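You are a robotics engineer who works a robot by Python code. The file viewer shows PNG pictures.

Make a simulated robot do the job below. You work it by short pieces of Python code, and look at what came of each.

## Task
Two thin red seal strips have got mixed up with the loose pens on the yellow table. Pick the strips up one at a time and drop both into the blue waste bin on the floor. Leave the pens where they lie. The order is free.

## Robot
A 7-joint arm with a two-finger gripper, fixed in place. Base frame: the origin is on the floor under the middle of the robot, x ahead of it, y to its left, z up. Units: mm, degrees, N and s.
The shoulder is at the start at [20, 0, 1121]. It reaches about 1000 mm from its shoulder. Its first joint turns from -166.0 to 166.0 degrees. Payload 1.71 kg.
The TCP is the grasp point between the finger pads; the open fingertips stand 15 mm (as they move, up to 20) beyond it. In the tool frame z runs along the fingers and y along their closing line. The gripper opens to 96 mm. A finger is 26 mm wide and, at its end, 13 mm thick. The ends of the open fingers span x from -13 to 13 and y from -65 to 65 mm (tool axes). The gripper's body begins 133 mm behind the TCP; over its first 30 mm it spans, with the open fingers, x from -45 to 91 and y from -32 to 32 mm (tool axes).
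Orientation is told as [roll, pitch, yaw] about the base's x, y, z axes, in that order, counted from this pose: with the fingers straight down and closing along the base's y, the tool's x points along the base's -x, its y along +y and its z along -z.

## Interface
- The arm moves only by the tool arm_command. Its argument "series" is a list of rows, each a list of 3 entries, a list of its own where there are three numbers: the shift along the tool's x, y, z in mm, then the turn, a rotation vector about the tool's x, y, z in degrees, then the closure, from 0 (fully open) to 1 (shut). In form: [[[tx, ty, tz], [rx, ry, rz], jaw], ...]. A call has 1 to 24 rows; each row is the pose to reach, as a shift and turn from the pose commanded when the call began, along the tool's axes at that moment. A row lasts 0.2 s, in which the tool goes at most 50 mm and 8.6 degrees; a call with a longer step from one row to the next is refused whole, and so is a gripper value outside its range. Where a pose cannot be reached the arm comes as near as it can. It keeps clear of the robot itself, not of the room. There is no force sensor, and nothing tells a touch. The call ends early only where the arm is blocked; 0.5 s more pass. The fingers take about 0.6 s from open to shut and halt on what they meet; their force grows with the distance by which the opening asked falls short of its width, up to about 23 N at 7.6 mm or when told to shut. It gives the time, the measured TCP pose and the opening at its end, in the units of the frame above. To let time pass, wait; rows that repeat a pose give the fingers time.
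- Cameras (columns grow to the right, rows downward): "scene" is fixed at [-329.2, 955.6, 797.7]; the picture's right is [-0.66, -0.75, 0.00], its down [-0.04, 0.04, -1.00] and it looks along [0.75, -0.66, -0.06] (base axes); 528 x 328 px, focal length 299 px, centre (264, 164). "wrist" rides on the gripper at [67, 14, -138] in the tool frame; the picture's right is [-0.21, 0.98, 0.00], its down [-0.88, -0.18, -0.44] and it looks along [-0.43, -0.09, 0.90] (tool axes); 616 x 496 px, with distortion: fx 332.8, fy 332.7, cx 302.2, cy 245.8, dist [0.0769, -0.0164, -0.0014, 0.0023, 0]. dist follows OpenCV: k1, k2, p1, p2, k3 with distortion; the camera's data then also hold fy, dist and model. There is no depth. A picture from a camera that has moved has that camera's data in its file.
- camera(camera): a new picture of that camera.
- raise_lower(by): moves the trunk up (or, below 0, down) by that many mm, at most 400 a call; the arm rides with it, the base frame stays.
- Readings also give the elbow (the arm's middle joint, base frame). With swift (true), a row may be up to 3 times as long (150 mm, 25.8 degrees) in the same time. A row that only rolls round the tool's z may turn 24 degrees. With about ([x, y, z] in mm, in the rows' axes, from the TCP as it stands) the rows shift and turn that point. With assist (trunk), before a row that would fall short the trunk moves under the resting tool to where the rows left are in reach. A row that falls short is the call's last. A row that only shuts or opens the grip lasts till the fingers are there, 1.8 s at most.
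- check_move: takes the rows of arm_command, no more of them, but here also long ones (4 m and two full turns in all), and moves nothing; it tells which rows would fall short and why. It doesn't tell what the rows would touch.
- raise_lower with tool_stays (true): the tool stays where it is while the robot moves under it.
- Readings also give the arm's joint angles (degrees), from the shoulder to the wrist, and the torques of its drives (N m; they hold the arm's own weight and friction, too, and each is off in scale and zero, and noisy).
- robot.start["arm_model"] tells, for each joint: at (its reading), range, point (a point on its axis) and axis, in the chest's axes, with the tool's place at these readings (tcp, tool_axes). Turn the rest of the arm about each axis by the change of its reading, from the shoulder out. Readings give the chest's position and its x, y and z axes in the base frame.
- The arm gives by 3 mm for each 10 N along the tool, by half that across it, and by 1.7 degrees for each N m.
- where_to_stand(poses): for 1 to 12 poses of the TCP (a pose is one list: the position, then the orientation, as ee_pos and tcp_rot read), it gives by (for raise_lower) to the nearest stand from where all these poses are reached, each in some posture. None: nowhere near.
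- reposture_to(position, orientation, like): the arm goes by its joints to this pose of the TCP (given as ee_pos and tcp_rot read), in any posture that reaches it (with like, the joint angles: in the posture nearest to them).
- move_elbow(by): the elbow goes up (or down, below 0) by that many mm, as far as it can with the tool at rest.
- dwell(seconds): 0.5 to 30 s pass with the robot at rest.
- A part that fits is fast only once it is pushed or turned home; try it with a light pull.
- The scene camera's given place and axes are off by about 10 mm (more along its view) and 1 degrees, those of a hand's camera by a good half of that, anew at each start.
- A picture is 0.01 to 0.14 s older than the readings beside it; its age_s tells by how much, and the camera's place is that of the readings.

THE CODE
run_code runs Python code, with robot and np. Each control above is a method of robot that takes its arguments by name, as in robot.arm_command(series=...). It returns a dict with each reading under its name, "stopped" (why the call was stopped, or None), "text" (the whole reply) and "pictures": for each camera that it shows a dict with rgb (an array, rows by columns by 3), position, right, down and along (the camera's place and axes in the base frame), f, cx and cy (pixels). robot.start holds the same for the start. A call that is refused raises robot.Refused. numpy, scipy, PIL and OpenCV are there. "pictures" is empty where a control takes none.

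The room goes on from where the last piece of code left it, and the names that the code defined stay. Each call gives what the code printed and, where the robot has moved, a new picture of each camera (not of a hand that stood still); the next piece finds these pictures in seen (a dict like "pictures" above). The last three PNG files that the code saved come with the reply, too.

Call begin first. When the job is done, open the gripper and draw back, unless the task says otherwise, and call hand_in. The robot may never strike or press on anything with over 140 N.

Request:
begin()

```text
The code runs in /workdir/runs/start0.
t: 0.0
ee_pos: [530.0, 281.4, 944.2]
tcp_rot: [0.1, 0.1, -0.1]
opening: 95.8
joint angles: [-31.0, 39.8, -1.6, 91.9, 0.9, 47.5, 29.2]
joint torques: [-1.69, -22.36, -1.82, -7.25, -0.22, 0.05, -0.15]
elbow: [266.0, 148.8, 1409.0]
trunk travel left (down, up): [-200.0, 186.0]
chest position: [18.3, 1.1, 1120.7]
chest axes: [[0.9999, -0.0002, -0.0167], [0.0002, 1.0, -0.0001], [0.0167, 0.0, 0.9999]]
at 0 s; pictures: scene, wrist
```

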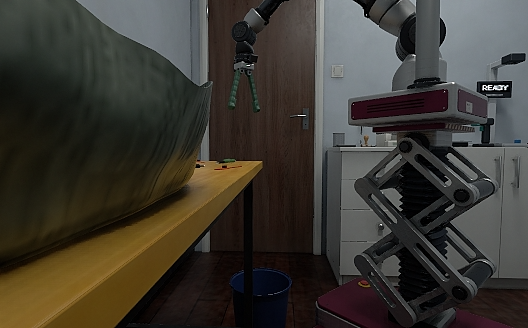

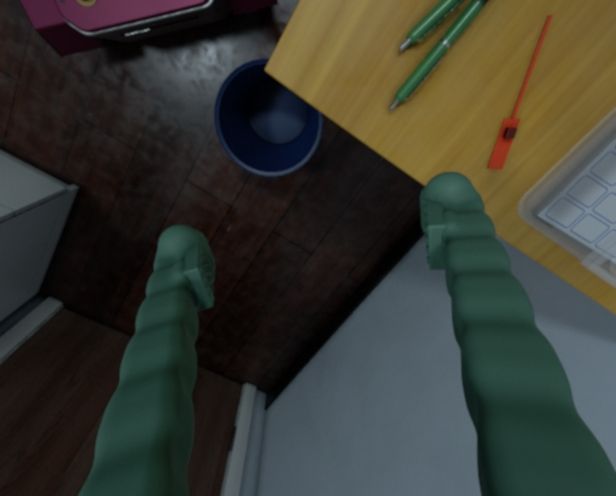

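```python
import numpy as np, cv2
from PIL import Image
s=robot.start
for k,v in s.items():
    if k!='pictures': print(k, v)
for c,p in s['pictures'].items():
    print(c, {k:v for k,v in p.items() if k!='rgb'})
Image.fromarray(s['pictures']['scene']['rgb']).resize((1584,984),Image.LANCZOS).save('a.png')
Image.fromarray(s['pictures']['wrist']['rgb']).resize((1232,992),Image.LANCZOS).save('b.png')
```

```text
stopped None
text t: 0.0
ee_pos: [530.0, 281.4, 944.2]
tcp_rot: [0.1, 0.1, -0.1]
opening: 95.8
joint angles: [-31.0, 39.8, -1.6, 91.9, 0.9, 47.5, 29.2]
joint torques: [-1.69, -22.36, -1.82, -7.25, -0.22, 0.05, -0.15]
elbow: [266.0, 148.8, 1409.0]
trunk travel left (down, up): [-200.0, 186.0]
chest position: [18.3, 1.1, 1120.7]
chest axes: [[0.9999, -0.0002, -0.0167], [0.0002, 1.0, -0.0001], [0.0167, 0.0, 0.9999]]
t 0.0
ee_pos [530.0, 281.4, 944.2]
tcp_rot [0.1, 0.1, -0.1]
opening 95.8
joint angles [-31.0, 39.8, -1.6, 91.9, 0.9, 47.5, 29.2]
joint torques [-1.69, -22.36, -1.82, -7.25, -0.22, 0.05, -0.15]
elbow [266.0, 148.8, 1409.0]
trunk travel left (down, up) [-200.0, 186.0]
chest position [18.3, 1.1, 1120.7]
chest axes [[0.9999, -0.0002, -0.0167], [0.0002, 1.0, -0.0001], [0.0167, 0.0, 0.9999]]
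arm_model {'at': [-31.01, 39.75, -1.63, 91.95, 0.87, 47.48, 29.22], 'range': [[-164.0, 164.0], [-84.0, 118.0], [-147.0, 147.0], [2.0, 147.0], [-164.0, 164.0], [-115.0, 115.0], [-172.0, 172.0]], 'point': [[4.1, 0.0, -168.9], [1.3, -0.1, 0.5], [66.0, 39.7, 94.4], [243.1, 146.9, 289.4], [336.5, 198.9, 247.9], [489.1, 281.6, 97.9], [491.4, 281.7, 27.9]], 'axis': [[0.0167, 0.0001, -0.9999], [-0.5152, 0.857, -0.0085], [0.5352, 0.3295, 0.7778], [-0.4959, 0.868, -0.0264], [0.6653, 0.3602, -0.654], [-0.4873, 0.8731, -0.015], [0.0328, 0.0012, -0.9995]], 'slides': [False, False, False, False, False, False, False], 'tcp': [497.5, 281.9, -159.0], 'tool_axes': [[-0.9995, 0.0007, -0.0328], [0.0007, 1.0, 0.0012], [0.0328, 0.0012, -0.9995]]}
scene {'position': array([-329.2,  955.6,  797.7]), 'right': array([-0.6634, -0.7483,  0.    ]), 'down': array([-0.0419,  0.0372, -0.9984]), 'along': array([ 0.7471, -0.6623, -0.056 ]), 'f': 298.9, 'cx': 264.0, 'cy': 164.0, 'age_s': 0.027}
wrist {'position': array([ 463. ,  295.8, 1082.4]), 'right': array([0.2076, 0.9783, 0.0015]), 'down': array([ 0.8768, -0.1867,  0.4431]), 'along': array([ 0.4337, -0.0906, -0.8965]), 'f': 332.8, 'cx': 302.2, 'cy': 245.8, 'fy': 332.7, 'dist': array([ 0.0769, -0.0164, -0.0014,  0.0023,  0.    ]), 'model': 'radial', 'age_s': 0.025}
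at 0 s; pictures: a.png, b.png
```

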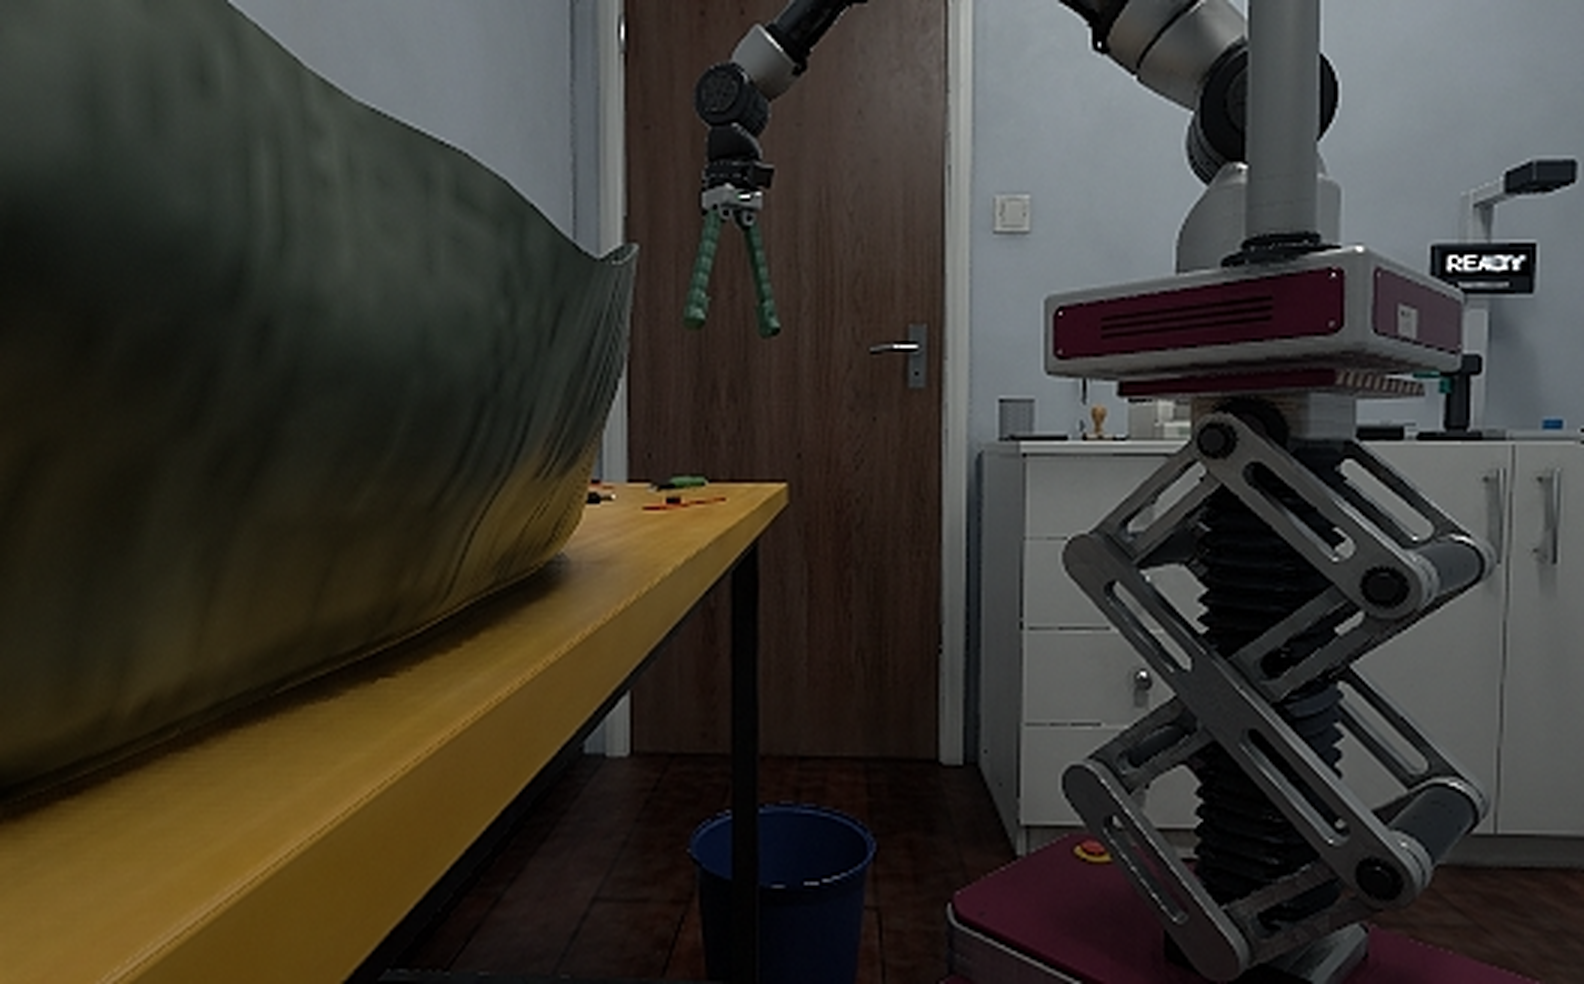

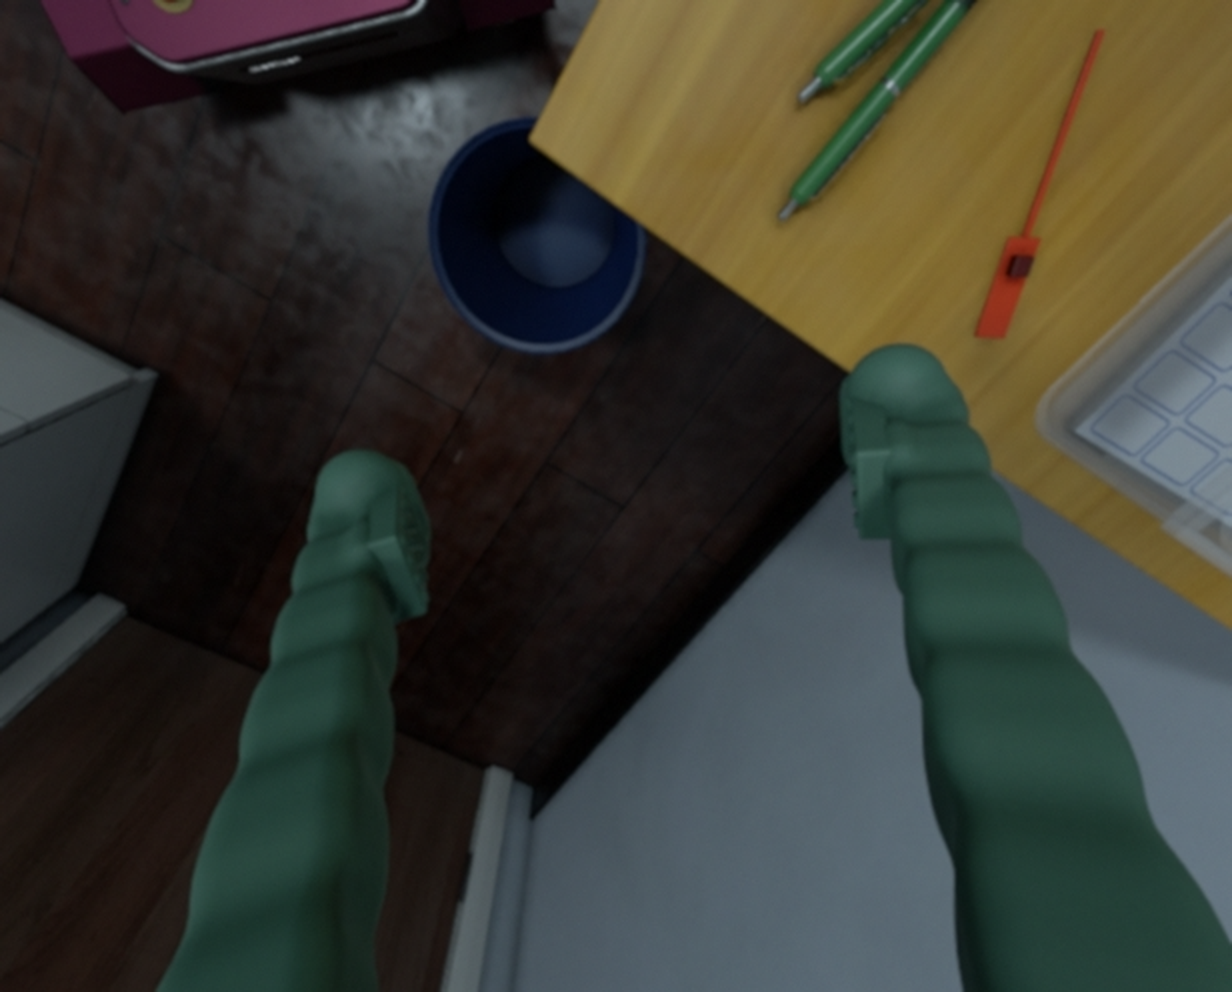

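```python
from scipy.spatial.transform import Rotation as Rot
R0=np.diag([-1.,1,-1])
def RM(rpy): return Rot.from_euler('xyz',rpy,degrees=True).as_matrix()@R0
def RPY(R): return Rot.from_matrix(R@R0.T).as_euler('xyz',degrees=True)
def ray(p,u,v):
    if 'dist' in p and p.get('dist') is not None:
        K=np.array([[p['f'],0,p['cx']],[0,p.get('fy',p['f']),p['cy']],[0,0,1]])
        x,y=cv2.undistortPoints(np.array([[[u,v]]],float),K,np.array(p['dist'],float))[0,0]
    else:
        x,y=(u-p['cx'])/p['f'],(v-p['cy'])/p['f']
    d=np.array(p['along'])+x*np.array(p['right'])+y*np.array(p['down'])
    return np.array(p['position'],float),d/np.linalg.norm(d)
def onz(p,u,v,z):
    o,d=ray(p,u,v); return o+d*(z-o[2])/d[2]
def proj(p,P):
    P=np.atleast_2d(P)-np.array(p['position'])
    C=np.stack([P@p['right'],P@p['down'],P@p['along']],1)
    K=np.array([[p['f'],0,p['cx']],[0,p.get('fy',p['f']),p['cy']],[0,0,1]])
    d=np.array(p['dist'],float) if p.get('dist') is not None else np.zeros(5)
    return cv2.projectPoints(C,np.zeros(3),np.zeros(3),K,d)[0][:,0]
def tri(rays):
    A=np.zeros((3,3));b=np.zeros(3)
    for o,d in rays:
        M=np.eye(3)-np.outer(d,d);A+=M;b+=M@o
    P=np.linalg.solve(A,b)
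    return P,[float(np.linalg.norm(np.cross(P-o,d))) for o,d in rays]
S0=s['pictures']['scene'];W0=s['pictures']['wrist']
print('corner',tri([ray(S0,262.3,161),ray(W0,265,70.5)]))
print('bin',tri([ray(S0,261,281.5),ray(W0,268.5,117.5)]))
for n,uv in dict(tag=(496,168),head=(509,133),tail=(550,15),pen1=(392,108),pen2=(401,50),edge=(616,314),edge2=(300,0)).items(): print(n,onz(W0,*uv,750))
for uv in [(262,161),(47,328),(150,233)]: print(onz(S0,*uv,750))
```

```text
corner (array([452.37490239, 267.47436993, 749.9924273 ]), [2.394542990595662, 2.3945429905956304])
bin (array([524.91007542, 209.44460559, 276.9419634 ]), [3.442665150826336, 3.442665150826317])
tag [580.54391806 464.08692153 750.        ]
head [549.77732079 473.5170942  750.        ]
tail [464.96945323 496.55672061 750.        ]
pen1 [503.96431421 371.0558264  750.        ]
pen2 [461.1174556  381.60043343 750.        ]
edge [787.64256701 601.85052859 750.        ]
edge2 [410.31631343 305.39431098 750.        ]
[450.90106183 273.32093697 750.        ]
[-233.94737692  947.80851809  750.        ]
[-164.2851157   894.27403164  750.        ]
at 0 s; pictures: none, as the robot has not moved
```

```python
state={'pos':np.array(s['ee_pos'],float),'R':RM([0,0,0]),'jaw':0.0}
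def rows_to(pos,R,jaw,step=40,ang=7,p0=None,Rs=None):
    p0=state['pos'] if p0 is None else p0; Rs=state['R'] if Rs is None else Rs
    d=Rs.T@(np.array(pos,float)-p0); rv=Rot.from_matrix(Rs.T@R).as_rotvec(degrees=True)
    n=int(max(1,np.ceil(np.linalg.norm(d)/step),np.ceil(np.linalg.norm(rv)/ang)))
    return d,rv,n
last=None
def move(pos=None,rpy=None,jaw=None,step=40,ang=7,R=None,hold=0,verbose=True,**kw):
    global last
    pos=state['pos'].copy() if pos is None else np.array(pos,float)
    if R is None: R=state['R'] if rpy is None else RM(rpy)
    jaw=state['jaw'] if jaw is None else jaw
    while True:
        d,rv,n=rows_to(pos,R,jaw,step,ang)
        m=min(n,24-hold)
        rows=[[list(map(float,d*(i+1)/n)),list(map(float,rv*(i+1)/n)),float(jaw)] for i in range(m)]
        rows+= [rows[-1]]*hold
        r=robot.arm_command(series=rows,**kw); last=r
        state['pos']=state['pos']+state['R']@(d*m/n); state['R']=state['R']@Rot.from_rotvec(rv*m/n,degrees=True).as_matrix(); state['jaw']=jaw
        if r['stopped']:
            print('STOPPED',r['text']); 
            state['pos']=np.array(r['ee_pos'],float); state['R']=RM(r['tcp_rot'])
            break
        if m==n: break
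    if verbose: print('t',r['t'],'pos',r['ee_pos'],'rot',r['tcp_rot'],'open',r['opening'],'cmd',state['pos'].round(1),'q',r['joint angles'])
    return r
def cam(c='wrist'):
    return robot.camera(camera=c)['pictures'][c]
def save(p,name,sc=2,box=None):
    im=Image.fromarray(p['rgb'])
    if box: im=im.crop(box)
    im.resize((int(im.width*sc),int(im.height*sc)),Image.LANCZOS).save(name)
r=move([440,450,1020])
print(r['text'])
W1=cam(); save(W1,'a.png')
```

```text
t 2.5 pos [434.2, 449.7, 1020.3] rot [0.1, 0.2, -0.1] open 95.8 cmd [ 440.  450. 1020.] q [-49.6, 38.8, -1.3, 79.6, 0.3, 60.9, 48.4]
t: 2.5
ee_pos: [434.2, 449.7, 1020.3]
tcp_rot: [0.1, 0.2, -0.1]
opening: 95.8
joint angles: [-49.6, 38.8, -1.3, 79.6, 0.3, 60.9, 48.4]
joint torques: [-1.87, -23.41, -1.38, -7.31, -0.11, -0.02, -0.16]
elbow: [204.6, 212.9, 1411.9]
joints allow a turn about the tool's z of: [160.0, -250.0]
trunk travel left (down, up): [-200.0, 186.0]
chest position: [18.3, 1.1, 1120.7]
chest axes: [[0.9999, -0.0002, -0.0166], [0.0002, 1.0, 0.0], [0.0166, 0.0, 0.9999]]
at 2 s; pictures: scene, wrist, a.png
```

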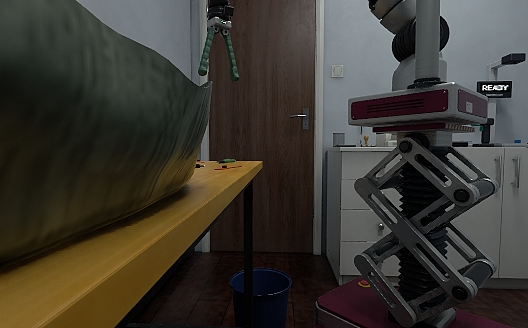

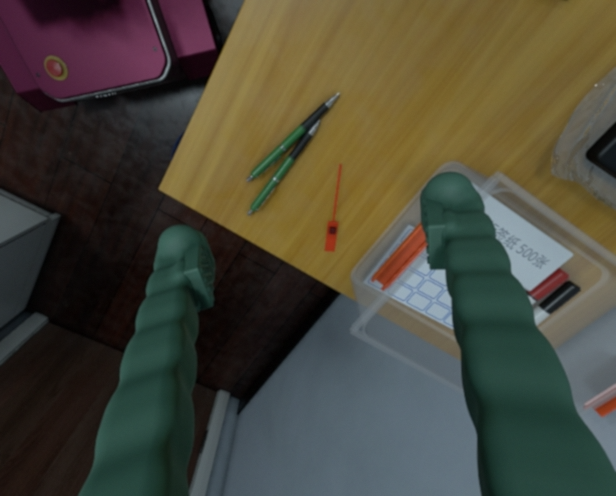

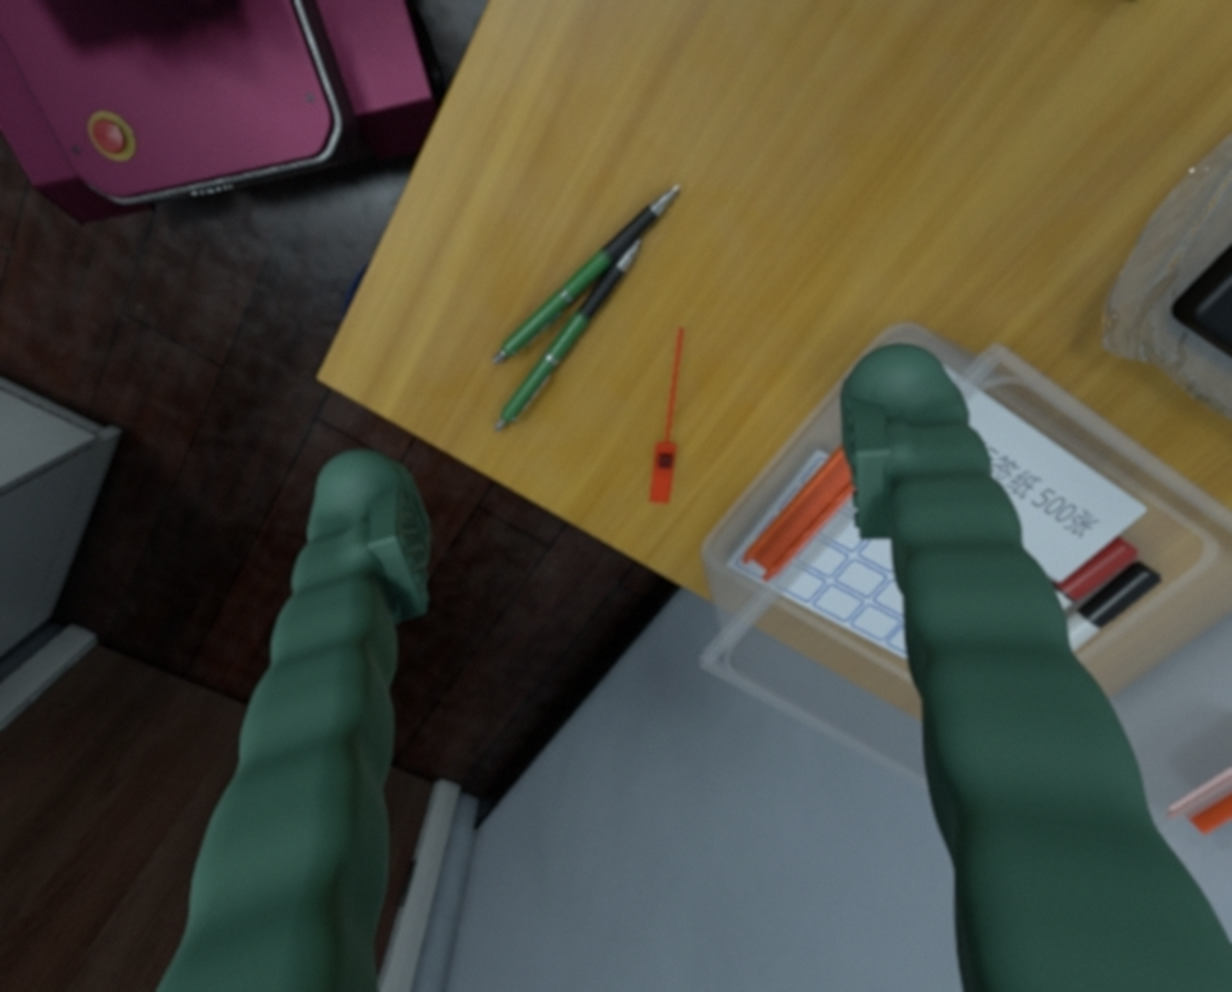

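```python
for uv in [(214.5,169.5),(224,167),(241,166.5),(200,166)]: print(onz(S0,*uv,750))
r=move([250,560,1020])
W2=cam(); save(W2,'a.png')
```

```text
[219.94146489 610.7375574  750.        ]
[274.41880108 549.70941749 750.        ]
[262.16860146 507.58154926 750.        ]
[347.22891045 573.70906748 750.        ]
t 4.8 pos [246.6, 560.5, 1020.0] rot [0.1, 0.2, -0.1] open 95.8 cmd [ 250.  560. 1020.] q [-70.0, 38.9, -0.4, 79.8, -0.6, 60.9, 70.0]
at 5 s; pictures: scene, wrist, a.png
```

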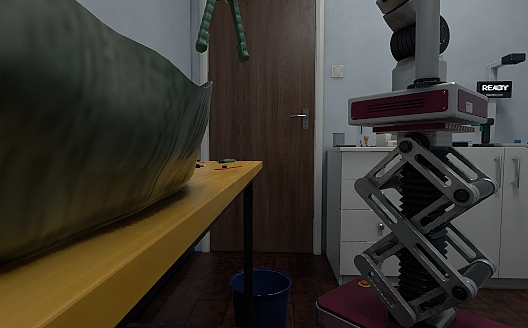

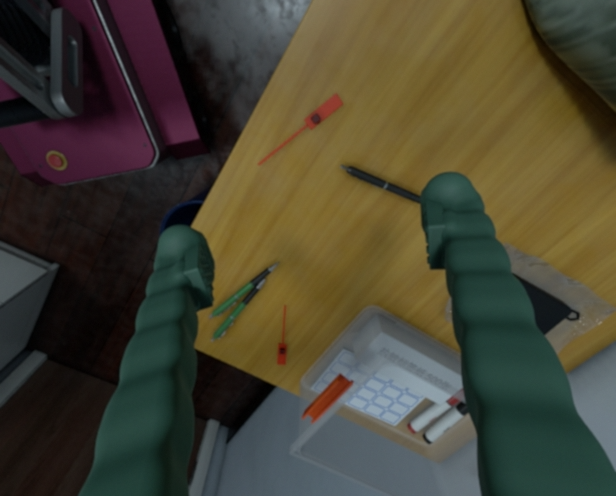

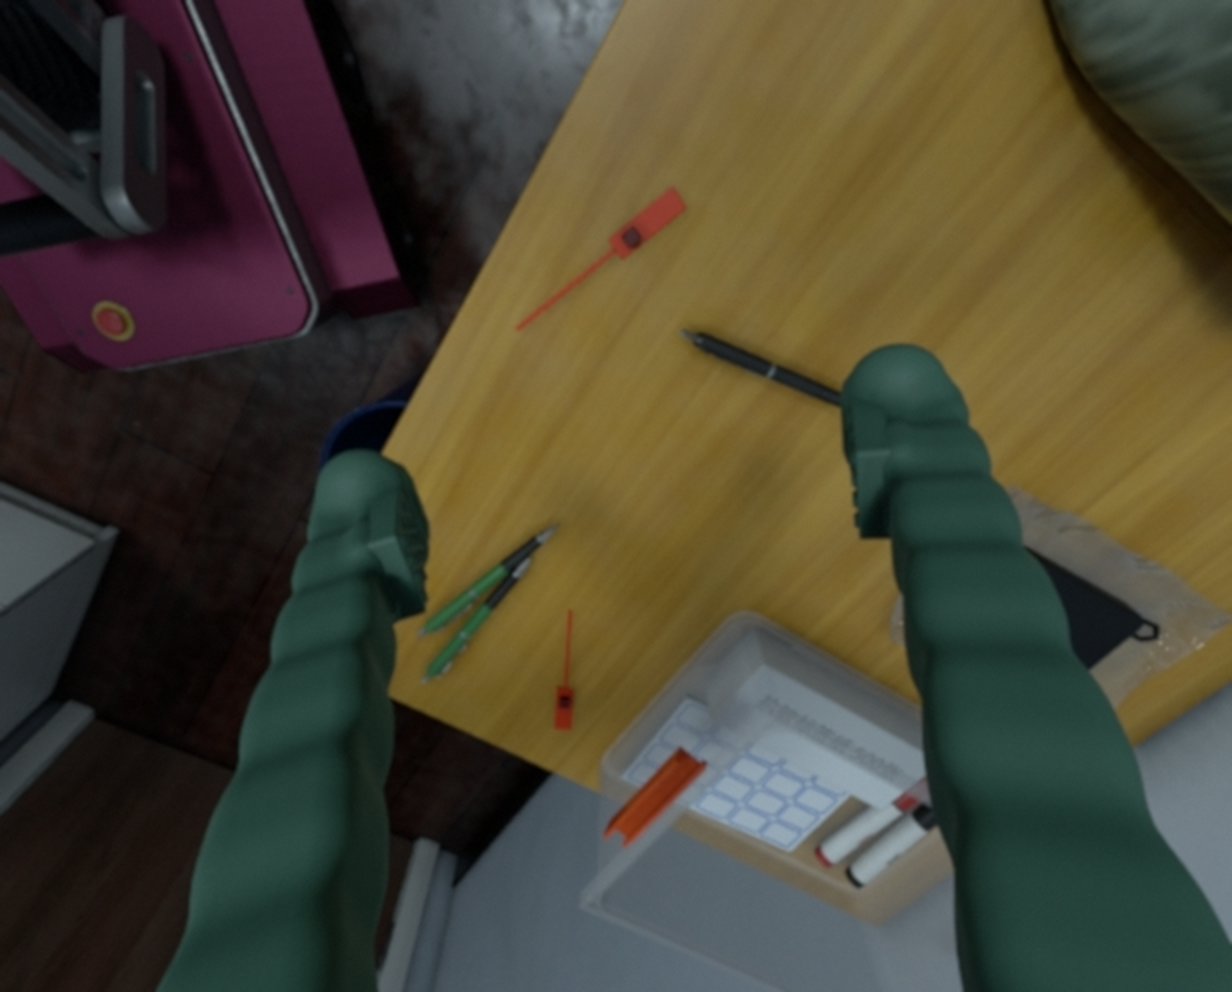

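```python
def r2(p,X,Y,sc=2): return ray(p,(X+.5)/sc-.5,(Y+.5)/sc-.5)
def z2(p,X,Y,z=750,sc=2): return onz(p,(X+.5)/sc-.5,(Y+.5)/sc-.5,z)
np.set_printoptions(precision=1,suppress=True)
for n,o in dict(tailA=[(W0,1100,31),(W1,681,328),(W2,570,611)],endA=[(W0,990,337),(W1,659,502),(W2,563,728)],headA=[(W0,1019,266),(W1,665,460),(W2,565,702)],corner=[(W0,530,141),(W1,317,377)],
  pen1=[(W0,783,217),(W1,499,429),(W2,424,682)],pen2=[(W0,800,101),(W1,495,361),(W2,419,636)],pen2b=[(W1,680,186),(W2,556,526)],
  lidcorner=[(W1,702,661),(W2,583,905)],latch=[(W1,745,560),(W2,606,833)],boxcorner=[(W0,1038,412),(W1,703,553),(W2,601,768)],boxc2=[(W1,905,324),(W2,748,612)]).items():
    P,e=tri([r2(*a) for a in o]); print(n,P,np.array(e), [z2(*a) for a in o])
for n,a in dict(tailB=(518,329),headB=(631,238),endB=(680,197),neckB=(616,250),pen3=(682,333),pen3b=(840,398)).items(): print(n,z2(W2,*a))
```

```text
tailA [464.1 490.3 758. ] [1.4 0.6 0.9] [array([465.1, 496.4, 750. ]), array([465.8, 490.3, 750. ]), array([468.7, 488.5, 750. ])]
endA [576.7 458.1 756.4] [1.9 0.9 1.4] [array([580.5, 463. , 750. ]), array([579.7, 457.2, 750. ]), array([581.1, 456.3, 750. ])]
headA [545.6 467.1 760.4] [1.4 0.9 0.6] [array([549.6, 473.7, 750. ]), array([549.5, 466.5, 750. ]), array([554.4, 464.3, 750. ])]
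corner [450.  265.2 751.7] [0.8 0.8] [array([450.6, 265.5, 750. ]), array([449.6, 264. , 750. ])]
pen1 [501.9 367.2 761.5] [0.9 0.3 0.7] [array([504. , 370.4, 750. ]), array([505.5, 364.5, 750. ]), array([510.6, 360.8, 750. ])]
pen2 [460.  377.1 760.7] [1.3 0.7 0.7] [array([461.1, 380.6, 750. ]), array([461.9, 374.5, 750. ]), array([466.9, 371.3, 750. ])]
pen2b [388.6 499.1 764.7] [0.9 0.9] [array([389.9, 501.2, 750. ]), array([395.9, 495.5, 750. ])]
lidcorner [621.6 466.  867.5] [1.2 1.2] [array([723.1, 465.8, 750. ]), array([801.6, 423.3, 750. ])]
latch [562.1 496.  864.4] [0.4 0.4] [array([638.4, 509.3, 750. ]), array([710., 465., 750.])]
boxcorner [618.9 480.4 762.1] [0.6 0.1 0.5] [array([625.4, 487.8, 750. ]), array([626.5, 480.8, 750. ]), array([631.5, 477.3, 750. ])]
boxc2 [489.8 617.1 758.8] [0.2 0.2] [array([492.4, 620.3, 750. ]), array([496.8, 618.3, 750. ])]
tailB [258.1 505.5 750. ]
headB [222.1 582.2 750. ]
endB [207.3 612.6 750. ]
neckB [226.5 572.6 750. ]
pen3 [281.1 602.6 750. ]
pen3b [343.  693.6 750. ]
at 5 s; pictures: none, as the robot has not moved
```

```python
r=move([222,582,880],[0,0,-64.6])
W3=cam(); save(W3,'a.png'); S3=cam('scene'); save(S3,'b.png',5,(130,40,330,220))
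```

```text
t 7.3 pos [220.3, 585.0, 881.0] rot [-0.2, 0.3, -64.8] open 95.8 cmd [222. 582. 880.] q [-81.6, 52.0, -15.0, 81.9, 15.2, 47.7, 126.7]
at 7 s; pictures: scene, wrist, a.png, b.png
```

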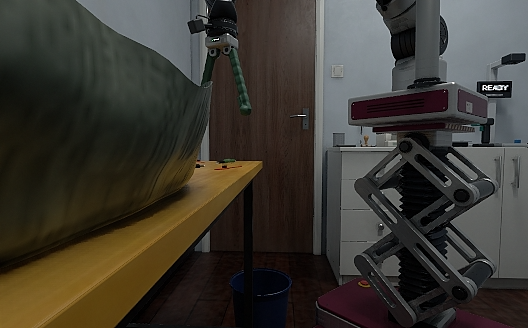

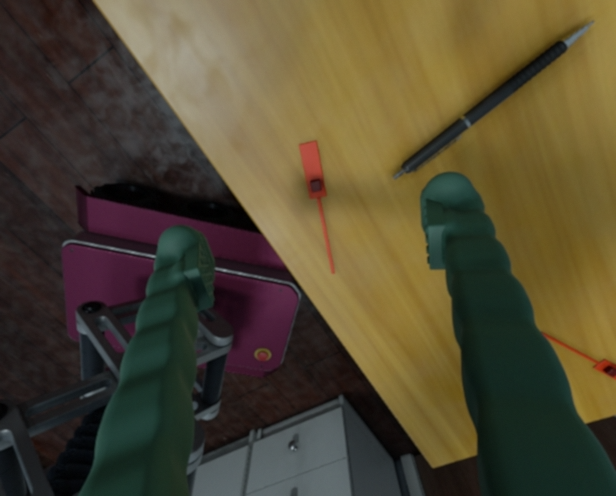

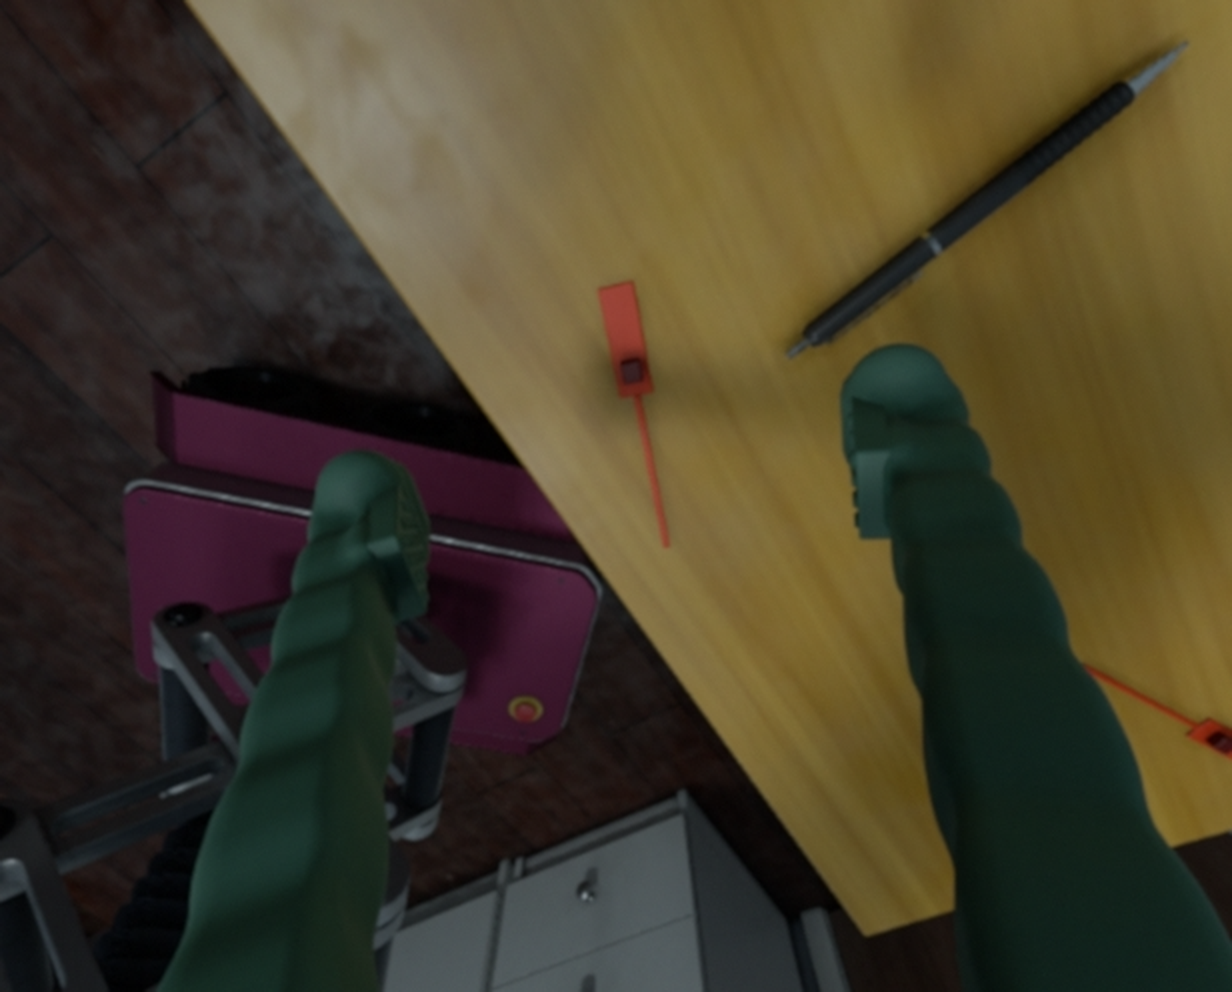

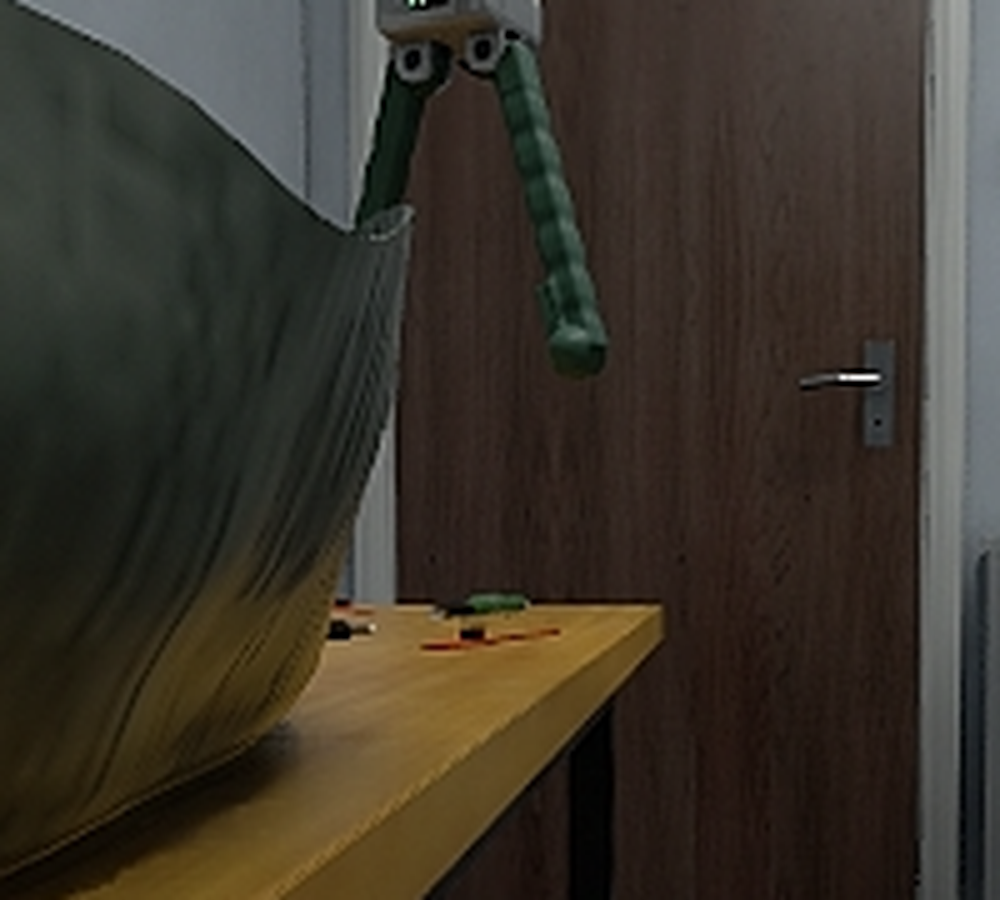

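```python
for n,o in dict(tailB=[(W2,518,329),(W3,666,547)],headB=[(W2,631,238),(W3,631,371)],endB=[(W2,680,197),(W3,616,285)],neckB=[(W2,616,250),(W3,637,395)],pen3=[(W2,682,333),(W3,788,356)],corner=[(W0,530,141),(W1,317,377),(W3,866,936)],headA=[(W0,1019,266),(W1,665,460),(W2,565,702),(W3,1219,741)]).items():
    P,e=tri([r2(*a) for a in o]); print(n,P,np.array(e))
r=move(jaw=0.7,hold=2); Wa=cam(); Sa=cam('scene')
r=move(jaw=1.0,hold=2); Wb=cam(); Sb=cam('scene')
def side(ims,name):
    W=sum(i.width for i in ims);H=max(i.height for i in ims);o=Image.new('RGB',(W,H));x=0
    for i in ims:o.paste(i,(x,0));x+=i.width
    o.save(name)
def crop(p,box,sc,g=1.0):
    a=(255*(p['rgb']/255.)**g).astype(np.uint8)
    im=Image.fromarray(a).crop(box); return im.resize((int(im.width*sc),int(im.height*sc)),Image.LANCZOS)
side([crop(Wa,(220,120,420,360),4,.8),crop(Wb,(220,120,420,360),4,.8)],'a.png')
side([crop(Sa,(190,30,270,130),9,.6),crop(Sb,(190,30,270,130),9,.6)],'b.png')
```

```text
tailB [260.3 508.3 764.1] [4.9 4.9]
headB [225.7 581.9 762.8] [4.9 4.9]
endB [212.1 611.4 758.2] [5.3 5.3]
neckB [230.3 572.7 762. ] [5.1 5.1]
pen3 [279.7 602.2 774. ] [4.5 4.5]
corner [451.5 268.8 760.4] [2.4 3.8 4.9]
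headA [545.2 467.2 764.2] [1.3 2.  2.9 4.5]
t 8.8 pos [220.6, 583.3, 882.7] rot [-0.2, 0.2, -64.8] open 28.7 cmd [222. 582. 880.] q [-81.6, 52.0, -15.0, 81.8, 15.1, 47.9, 126.8]
t 9.8 pos [220.3, 583.5, 882.8] rot [-0.2, 0.2, -64.8] open 0.0 cmd [222. 582. 880.] q [-81.6, 52.0, -15.0, 81.7, 15.2, 47.9, 126.7]
at 10 s; pictures: scene, wrist, a.png, b.png
```

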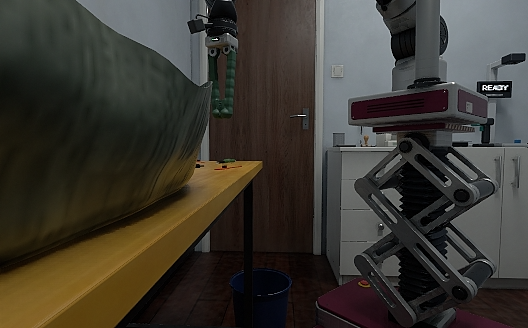

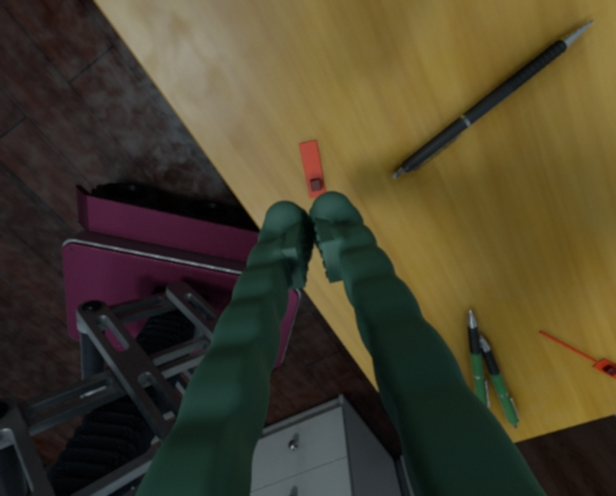

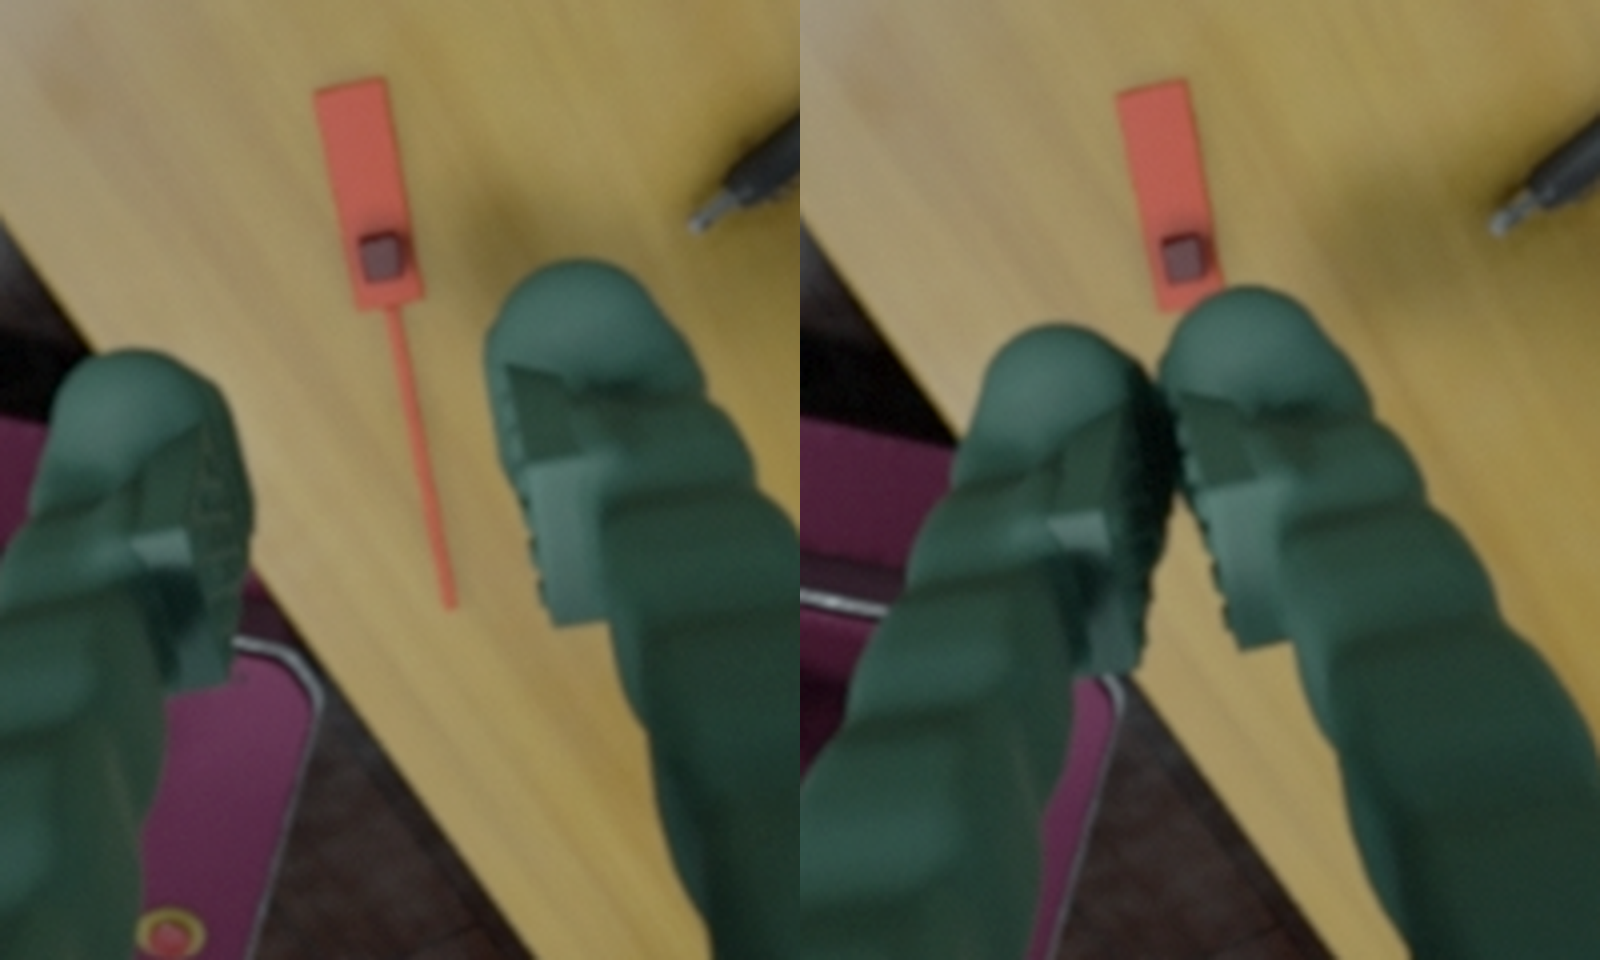

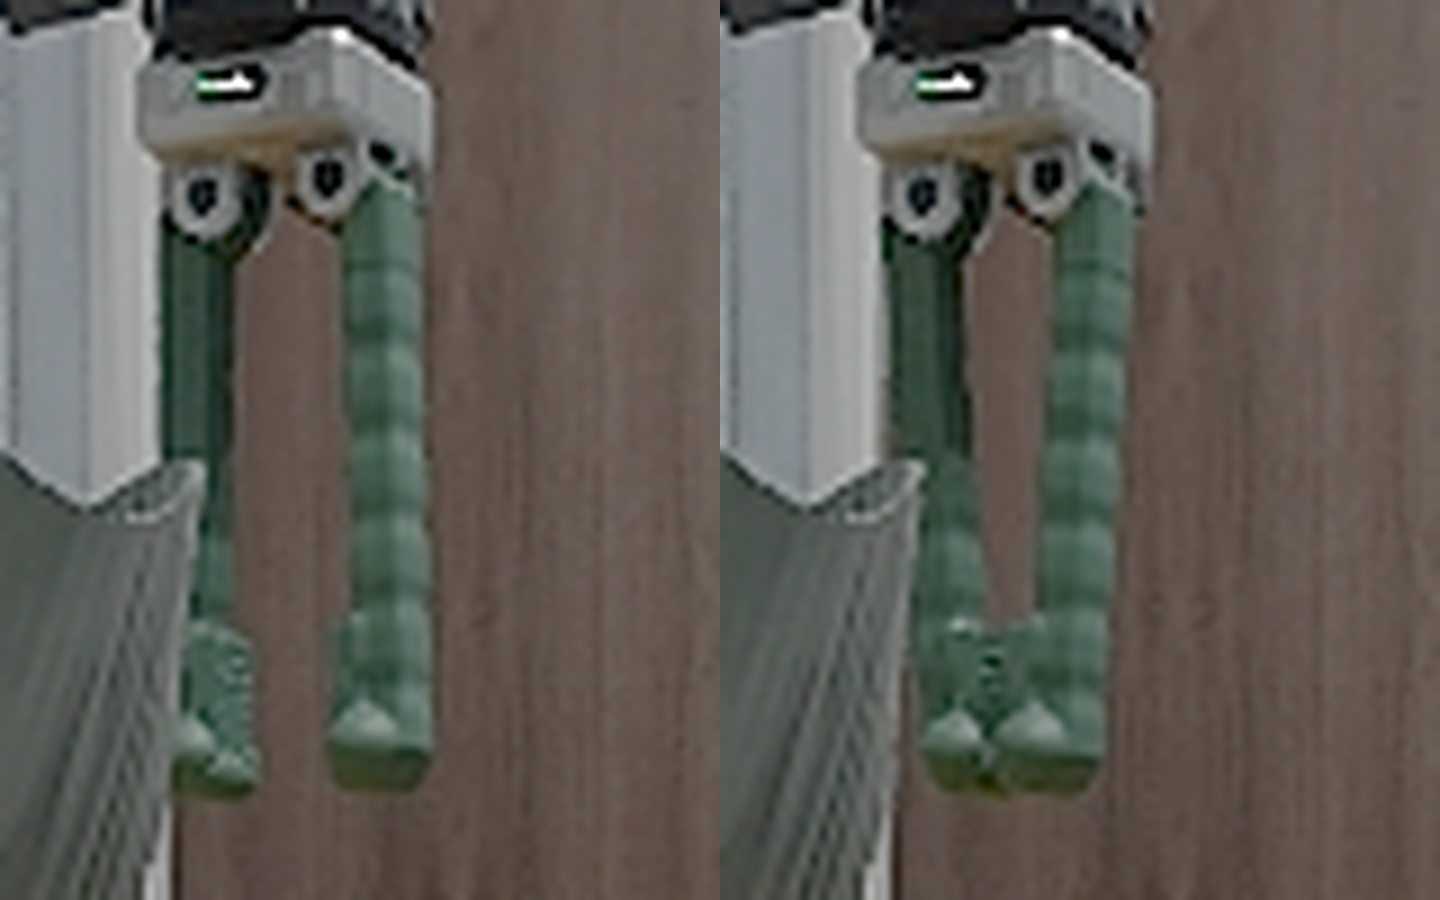

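```python
for a in [(1050,0),(1080,70),(1232,220)]: print('bowl',z2(W2,*a,757),z2(W2,*a,850))
views=[]
def snap():
    r=robot.camera(camera='wrist'); p=r['pictures']['wrist']; views.append(p); return p
move(jaw=0.0,hold=2)
for pos,yaw in [([222,582,835],-64.6),([250,560,860],-20),([222,582,850],30),([235,570,850],80),([222,582,840],115),([290,540,900],115)]:
    move(pos,[0,0,yaw],hold=1); snap()
ims=[crop(p,(0,0,616,496),1) for p in views]
o=Image.new('RGB',(616*3,496*2))
for i,m in enumerate(ims): o.paste(m,(616*(i%3),496*(i//3)))
o.save('a.png')
```

```text
bowl [163.6 794.  757. ] [167.4 743.2 850. ]
bowl [195.7 811.1 757. ] [192.1 756.3 850. ]
bowl [285.  895.1 757. ] [260.7 820.9 850. ]
t 11.2 pos [220.1, 584.2, 881.7] rot [-0.1, 0.1, -64.8] open 95.6 cmd [222. 582. 880.] q [-81.8, 52.0, -15.2, 81.8, 15.0, 47.8, 127.0]
t 12.1 pos [218.6, 582.8, 835.8] rot [-0.1, 0.1, -64.8] open 95.6 cmd [222. 582. 835.] q [-81.2, 56.2, -14.3, 82.0, 16.1, 43.4, 126.1]
t 14.0 pos [246.8, 561.6, 861.8] rot [0.2, 0.2, -20.2] open 95.6 cmd [250. 560. 860.] q [-71.9, 51.3, -3.8, 85.7, 3.3, 42.5, 87.4]
t 16.1 pos [219.9, 582.8, 852.5] rot [0.2, 0.1, 30.0] open 95.6 cmd [222. 582. 850.] q [-67.8, 54.0, 8.0, 82.2, -10.2, 44.2, 49.9]
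t 18.2 pos [233.1, 569.6, 851.0] rot [0.3, -0.2, 79.9] open 95.6 cmd [235. 570. 850.] q [-59.1, 54.5, 19.7, 84.3, -23.7, 45.0, 8.1]
t 19.9 pos [219.9, 583.2, 840.2] rot [0.1, 0.0, 115.0] open 95.6 cmd [222. 582. 840.] q [-56.8, 58.2, 27.1, 81.8, -32.6, 47.8, -19.9]
t 20.9 pos [285.2, 540.9, 903.4] rot [0.0, -0.1, 115.0] open 95.6 cmd [290. 540. 900.] q [-47.3, 50.7, 29.8, 85.9, -30.5, 51.1, -27.7]
at 21 s; pictures: scene, wrist, a.png
```

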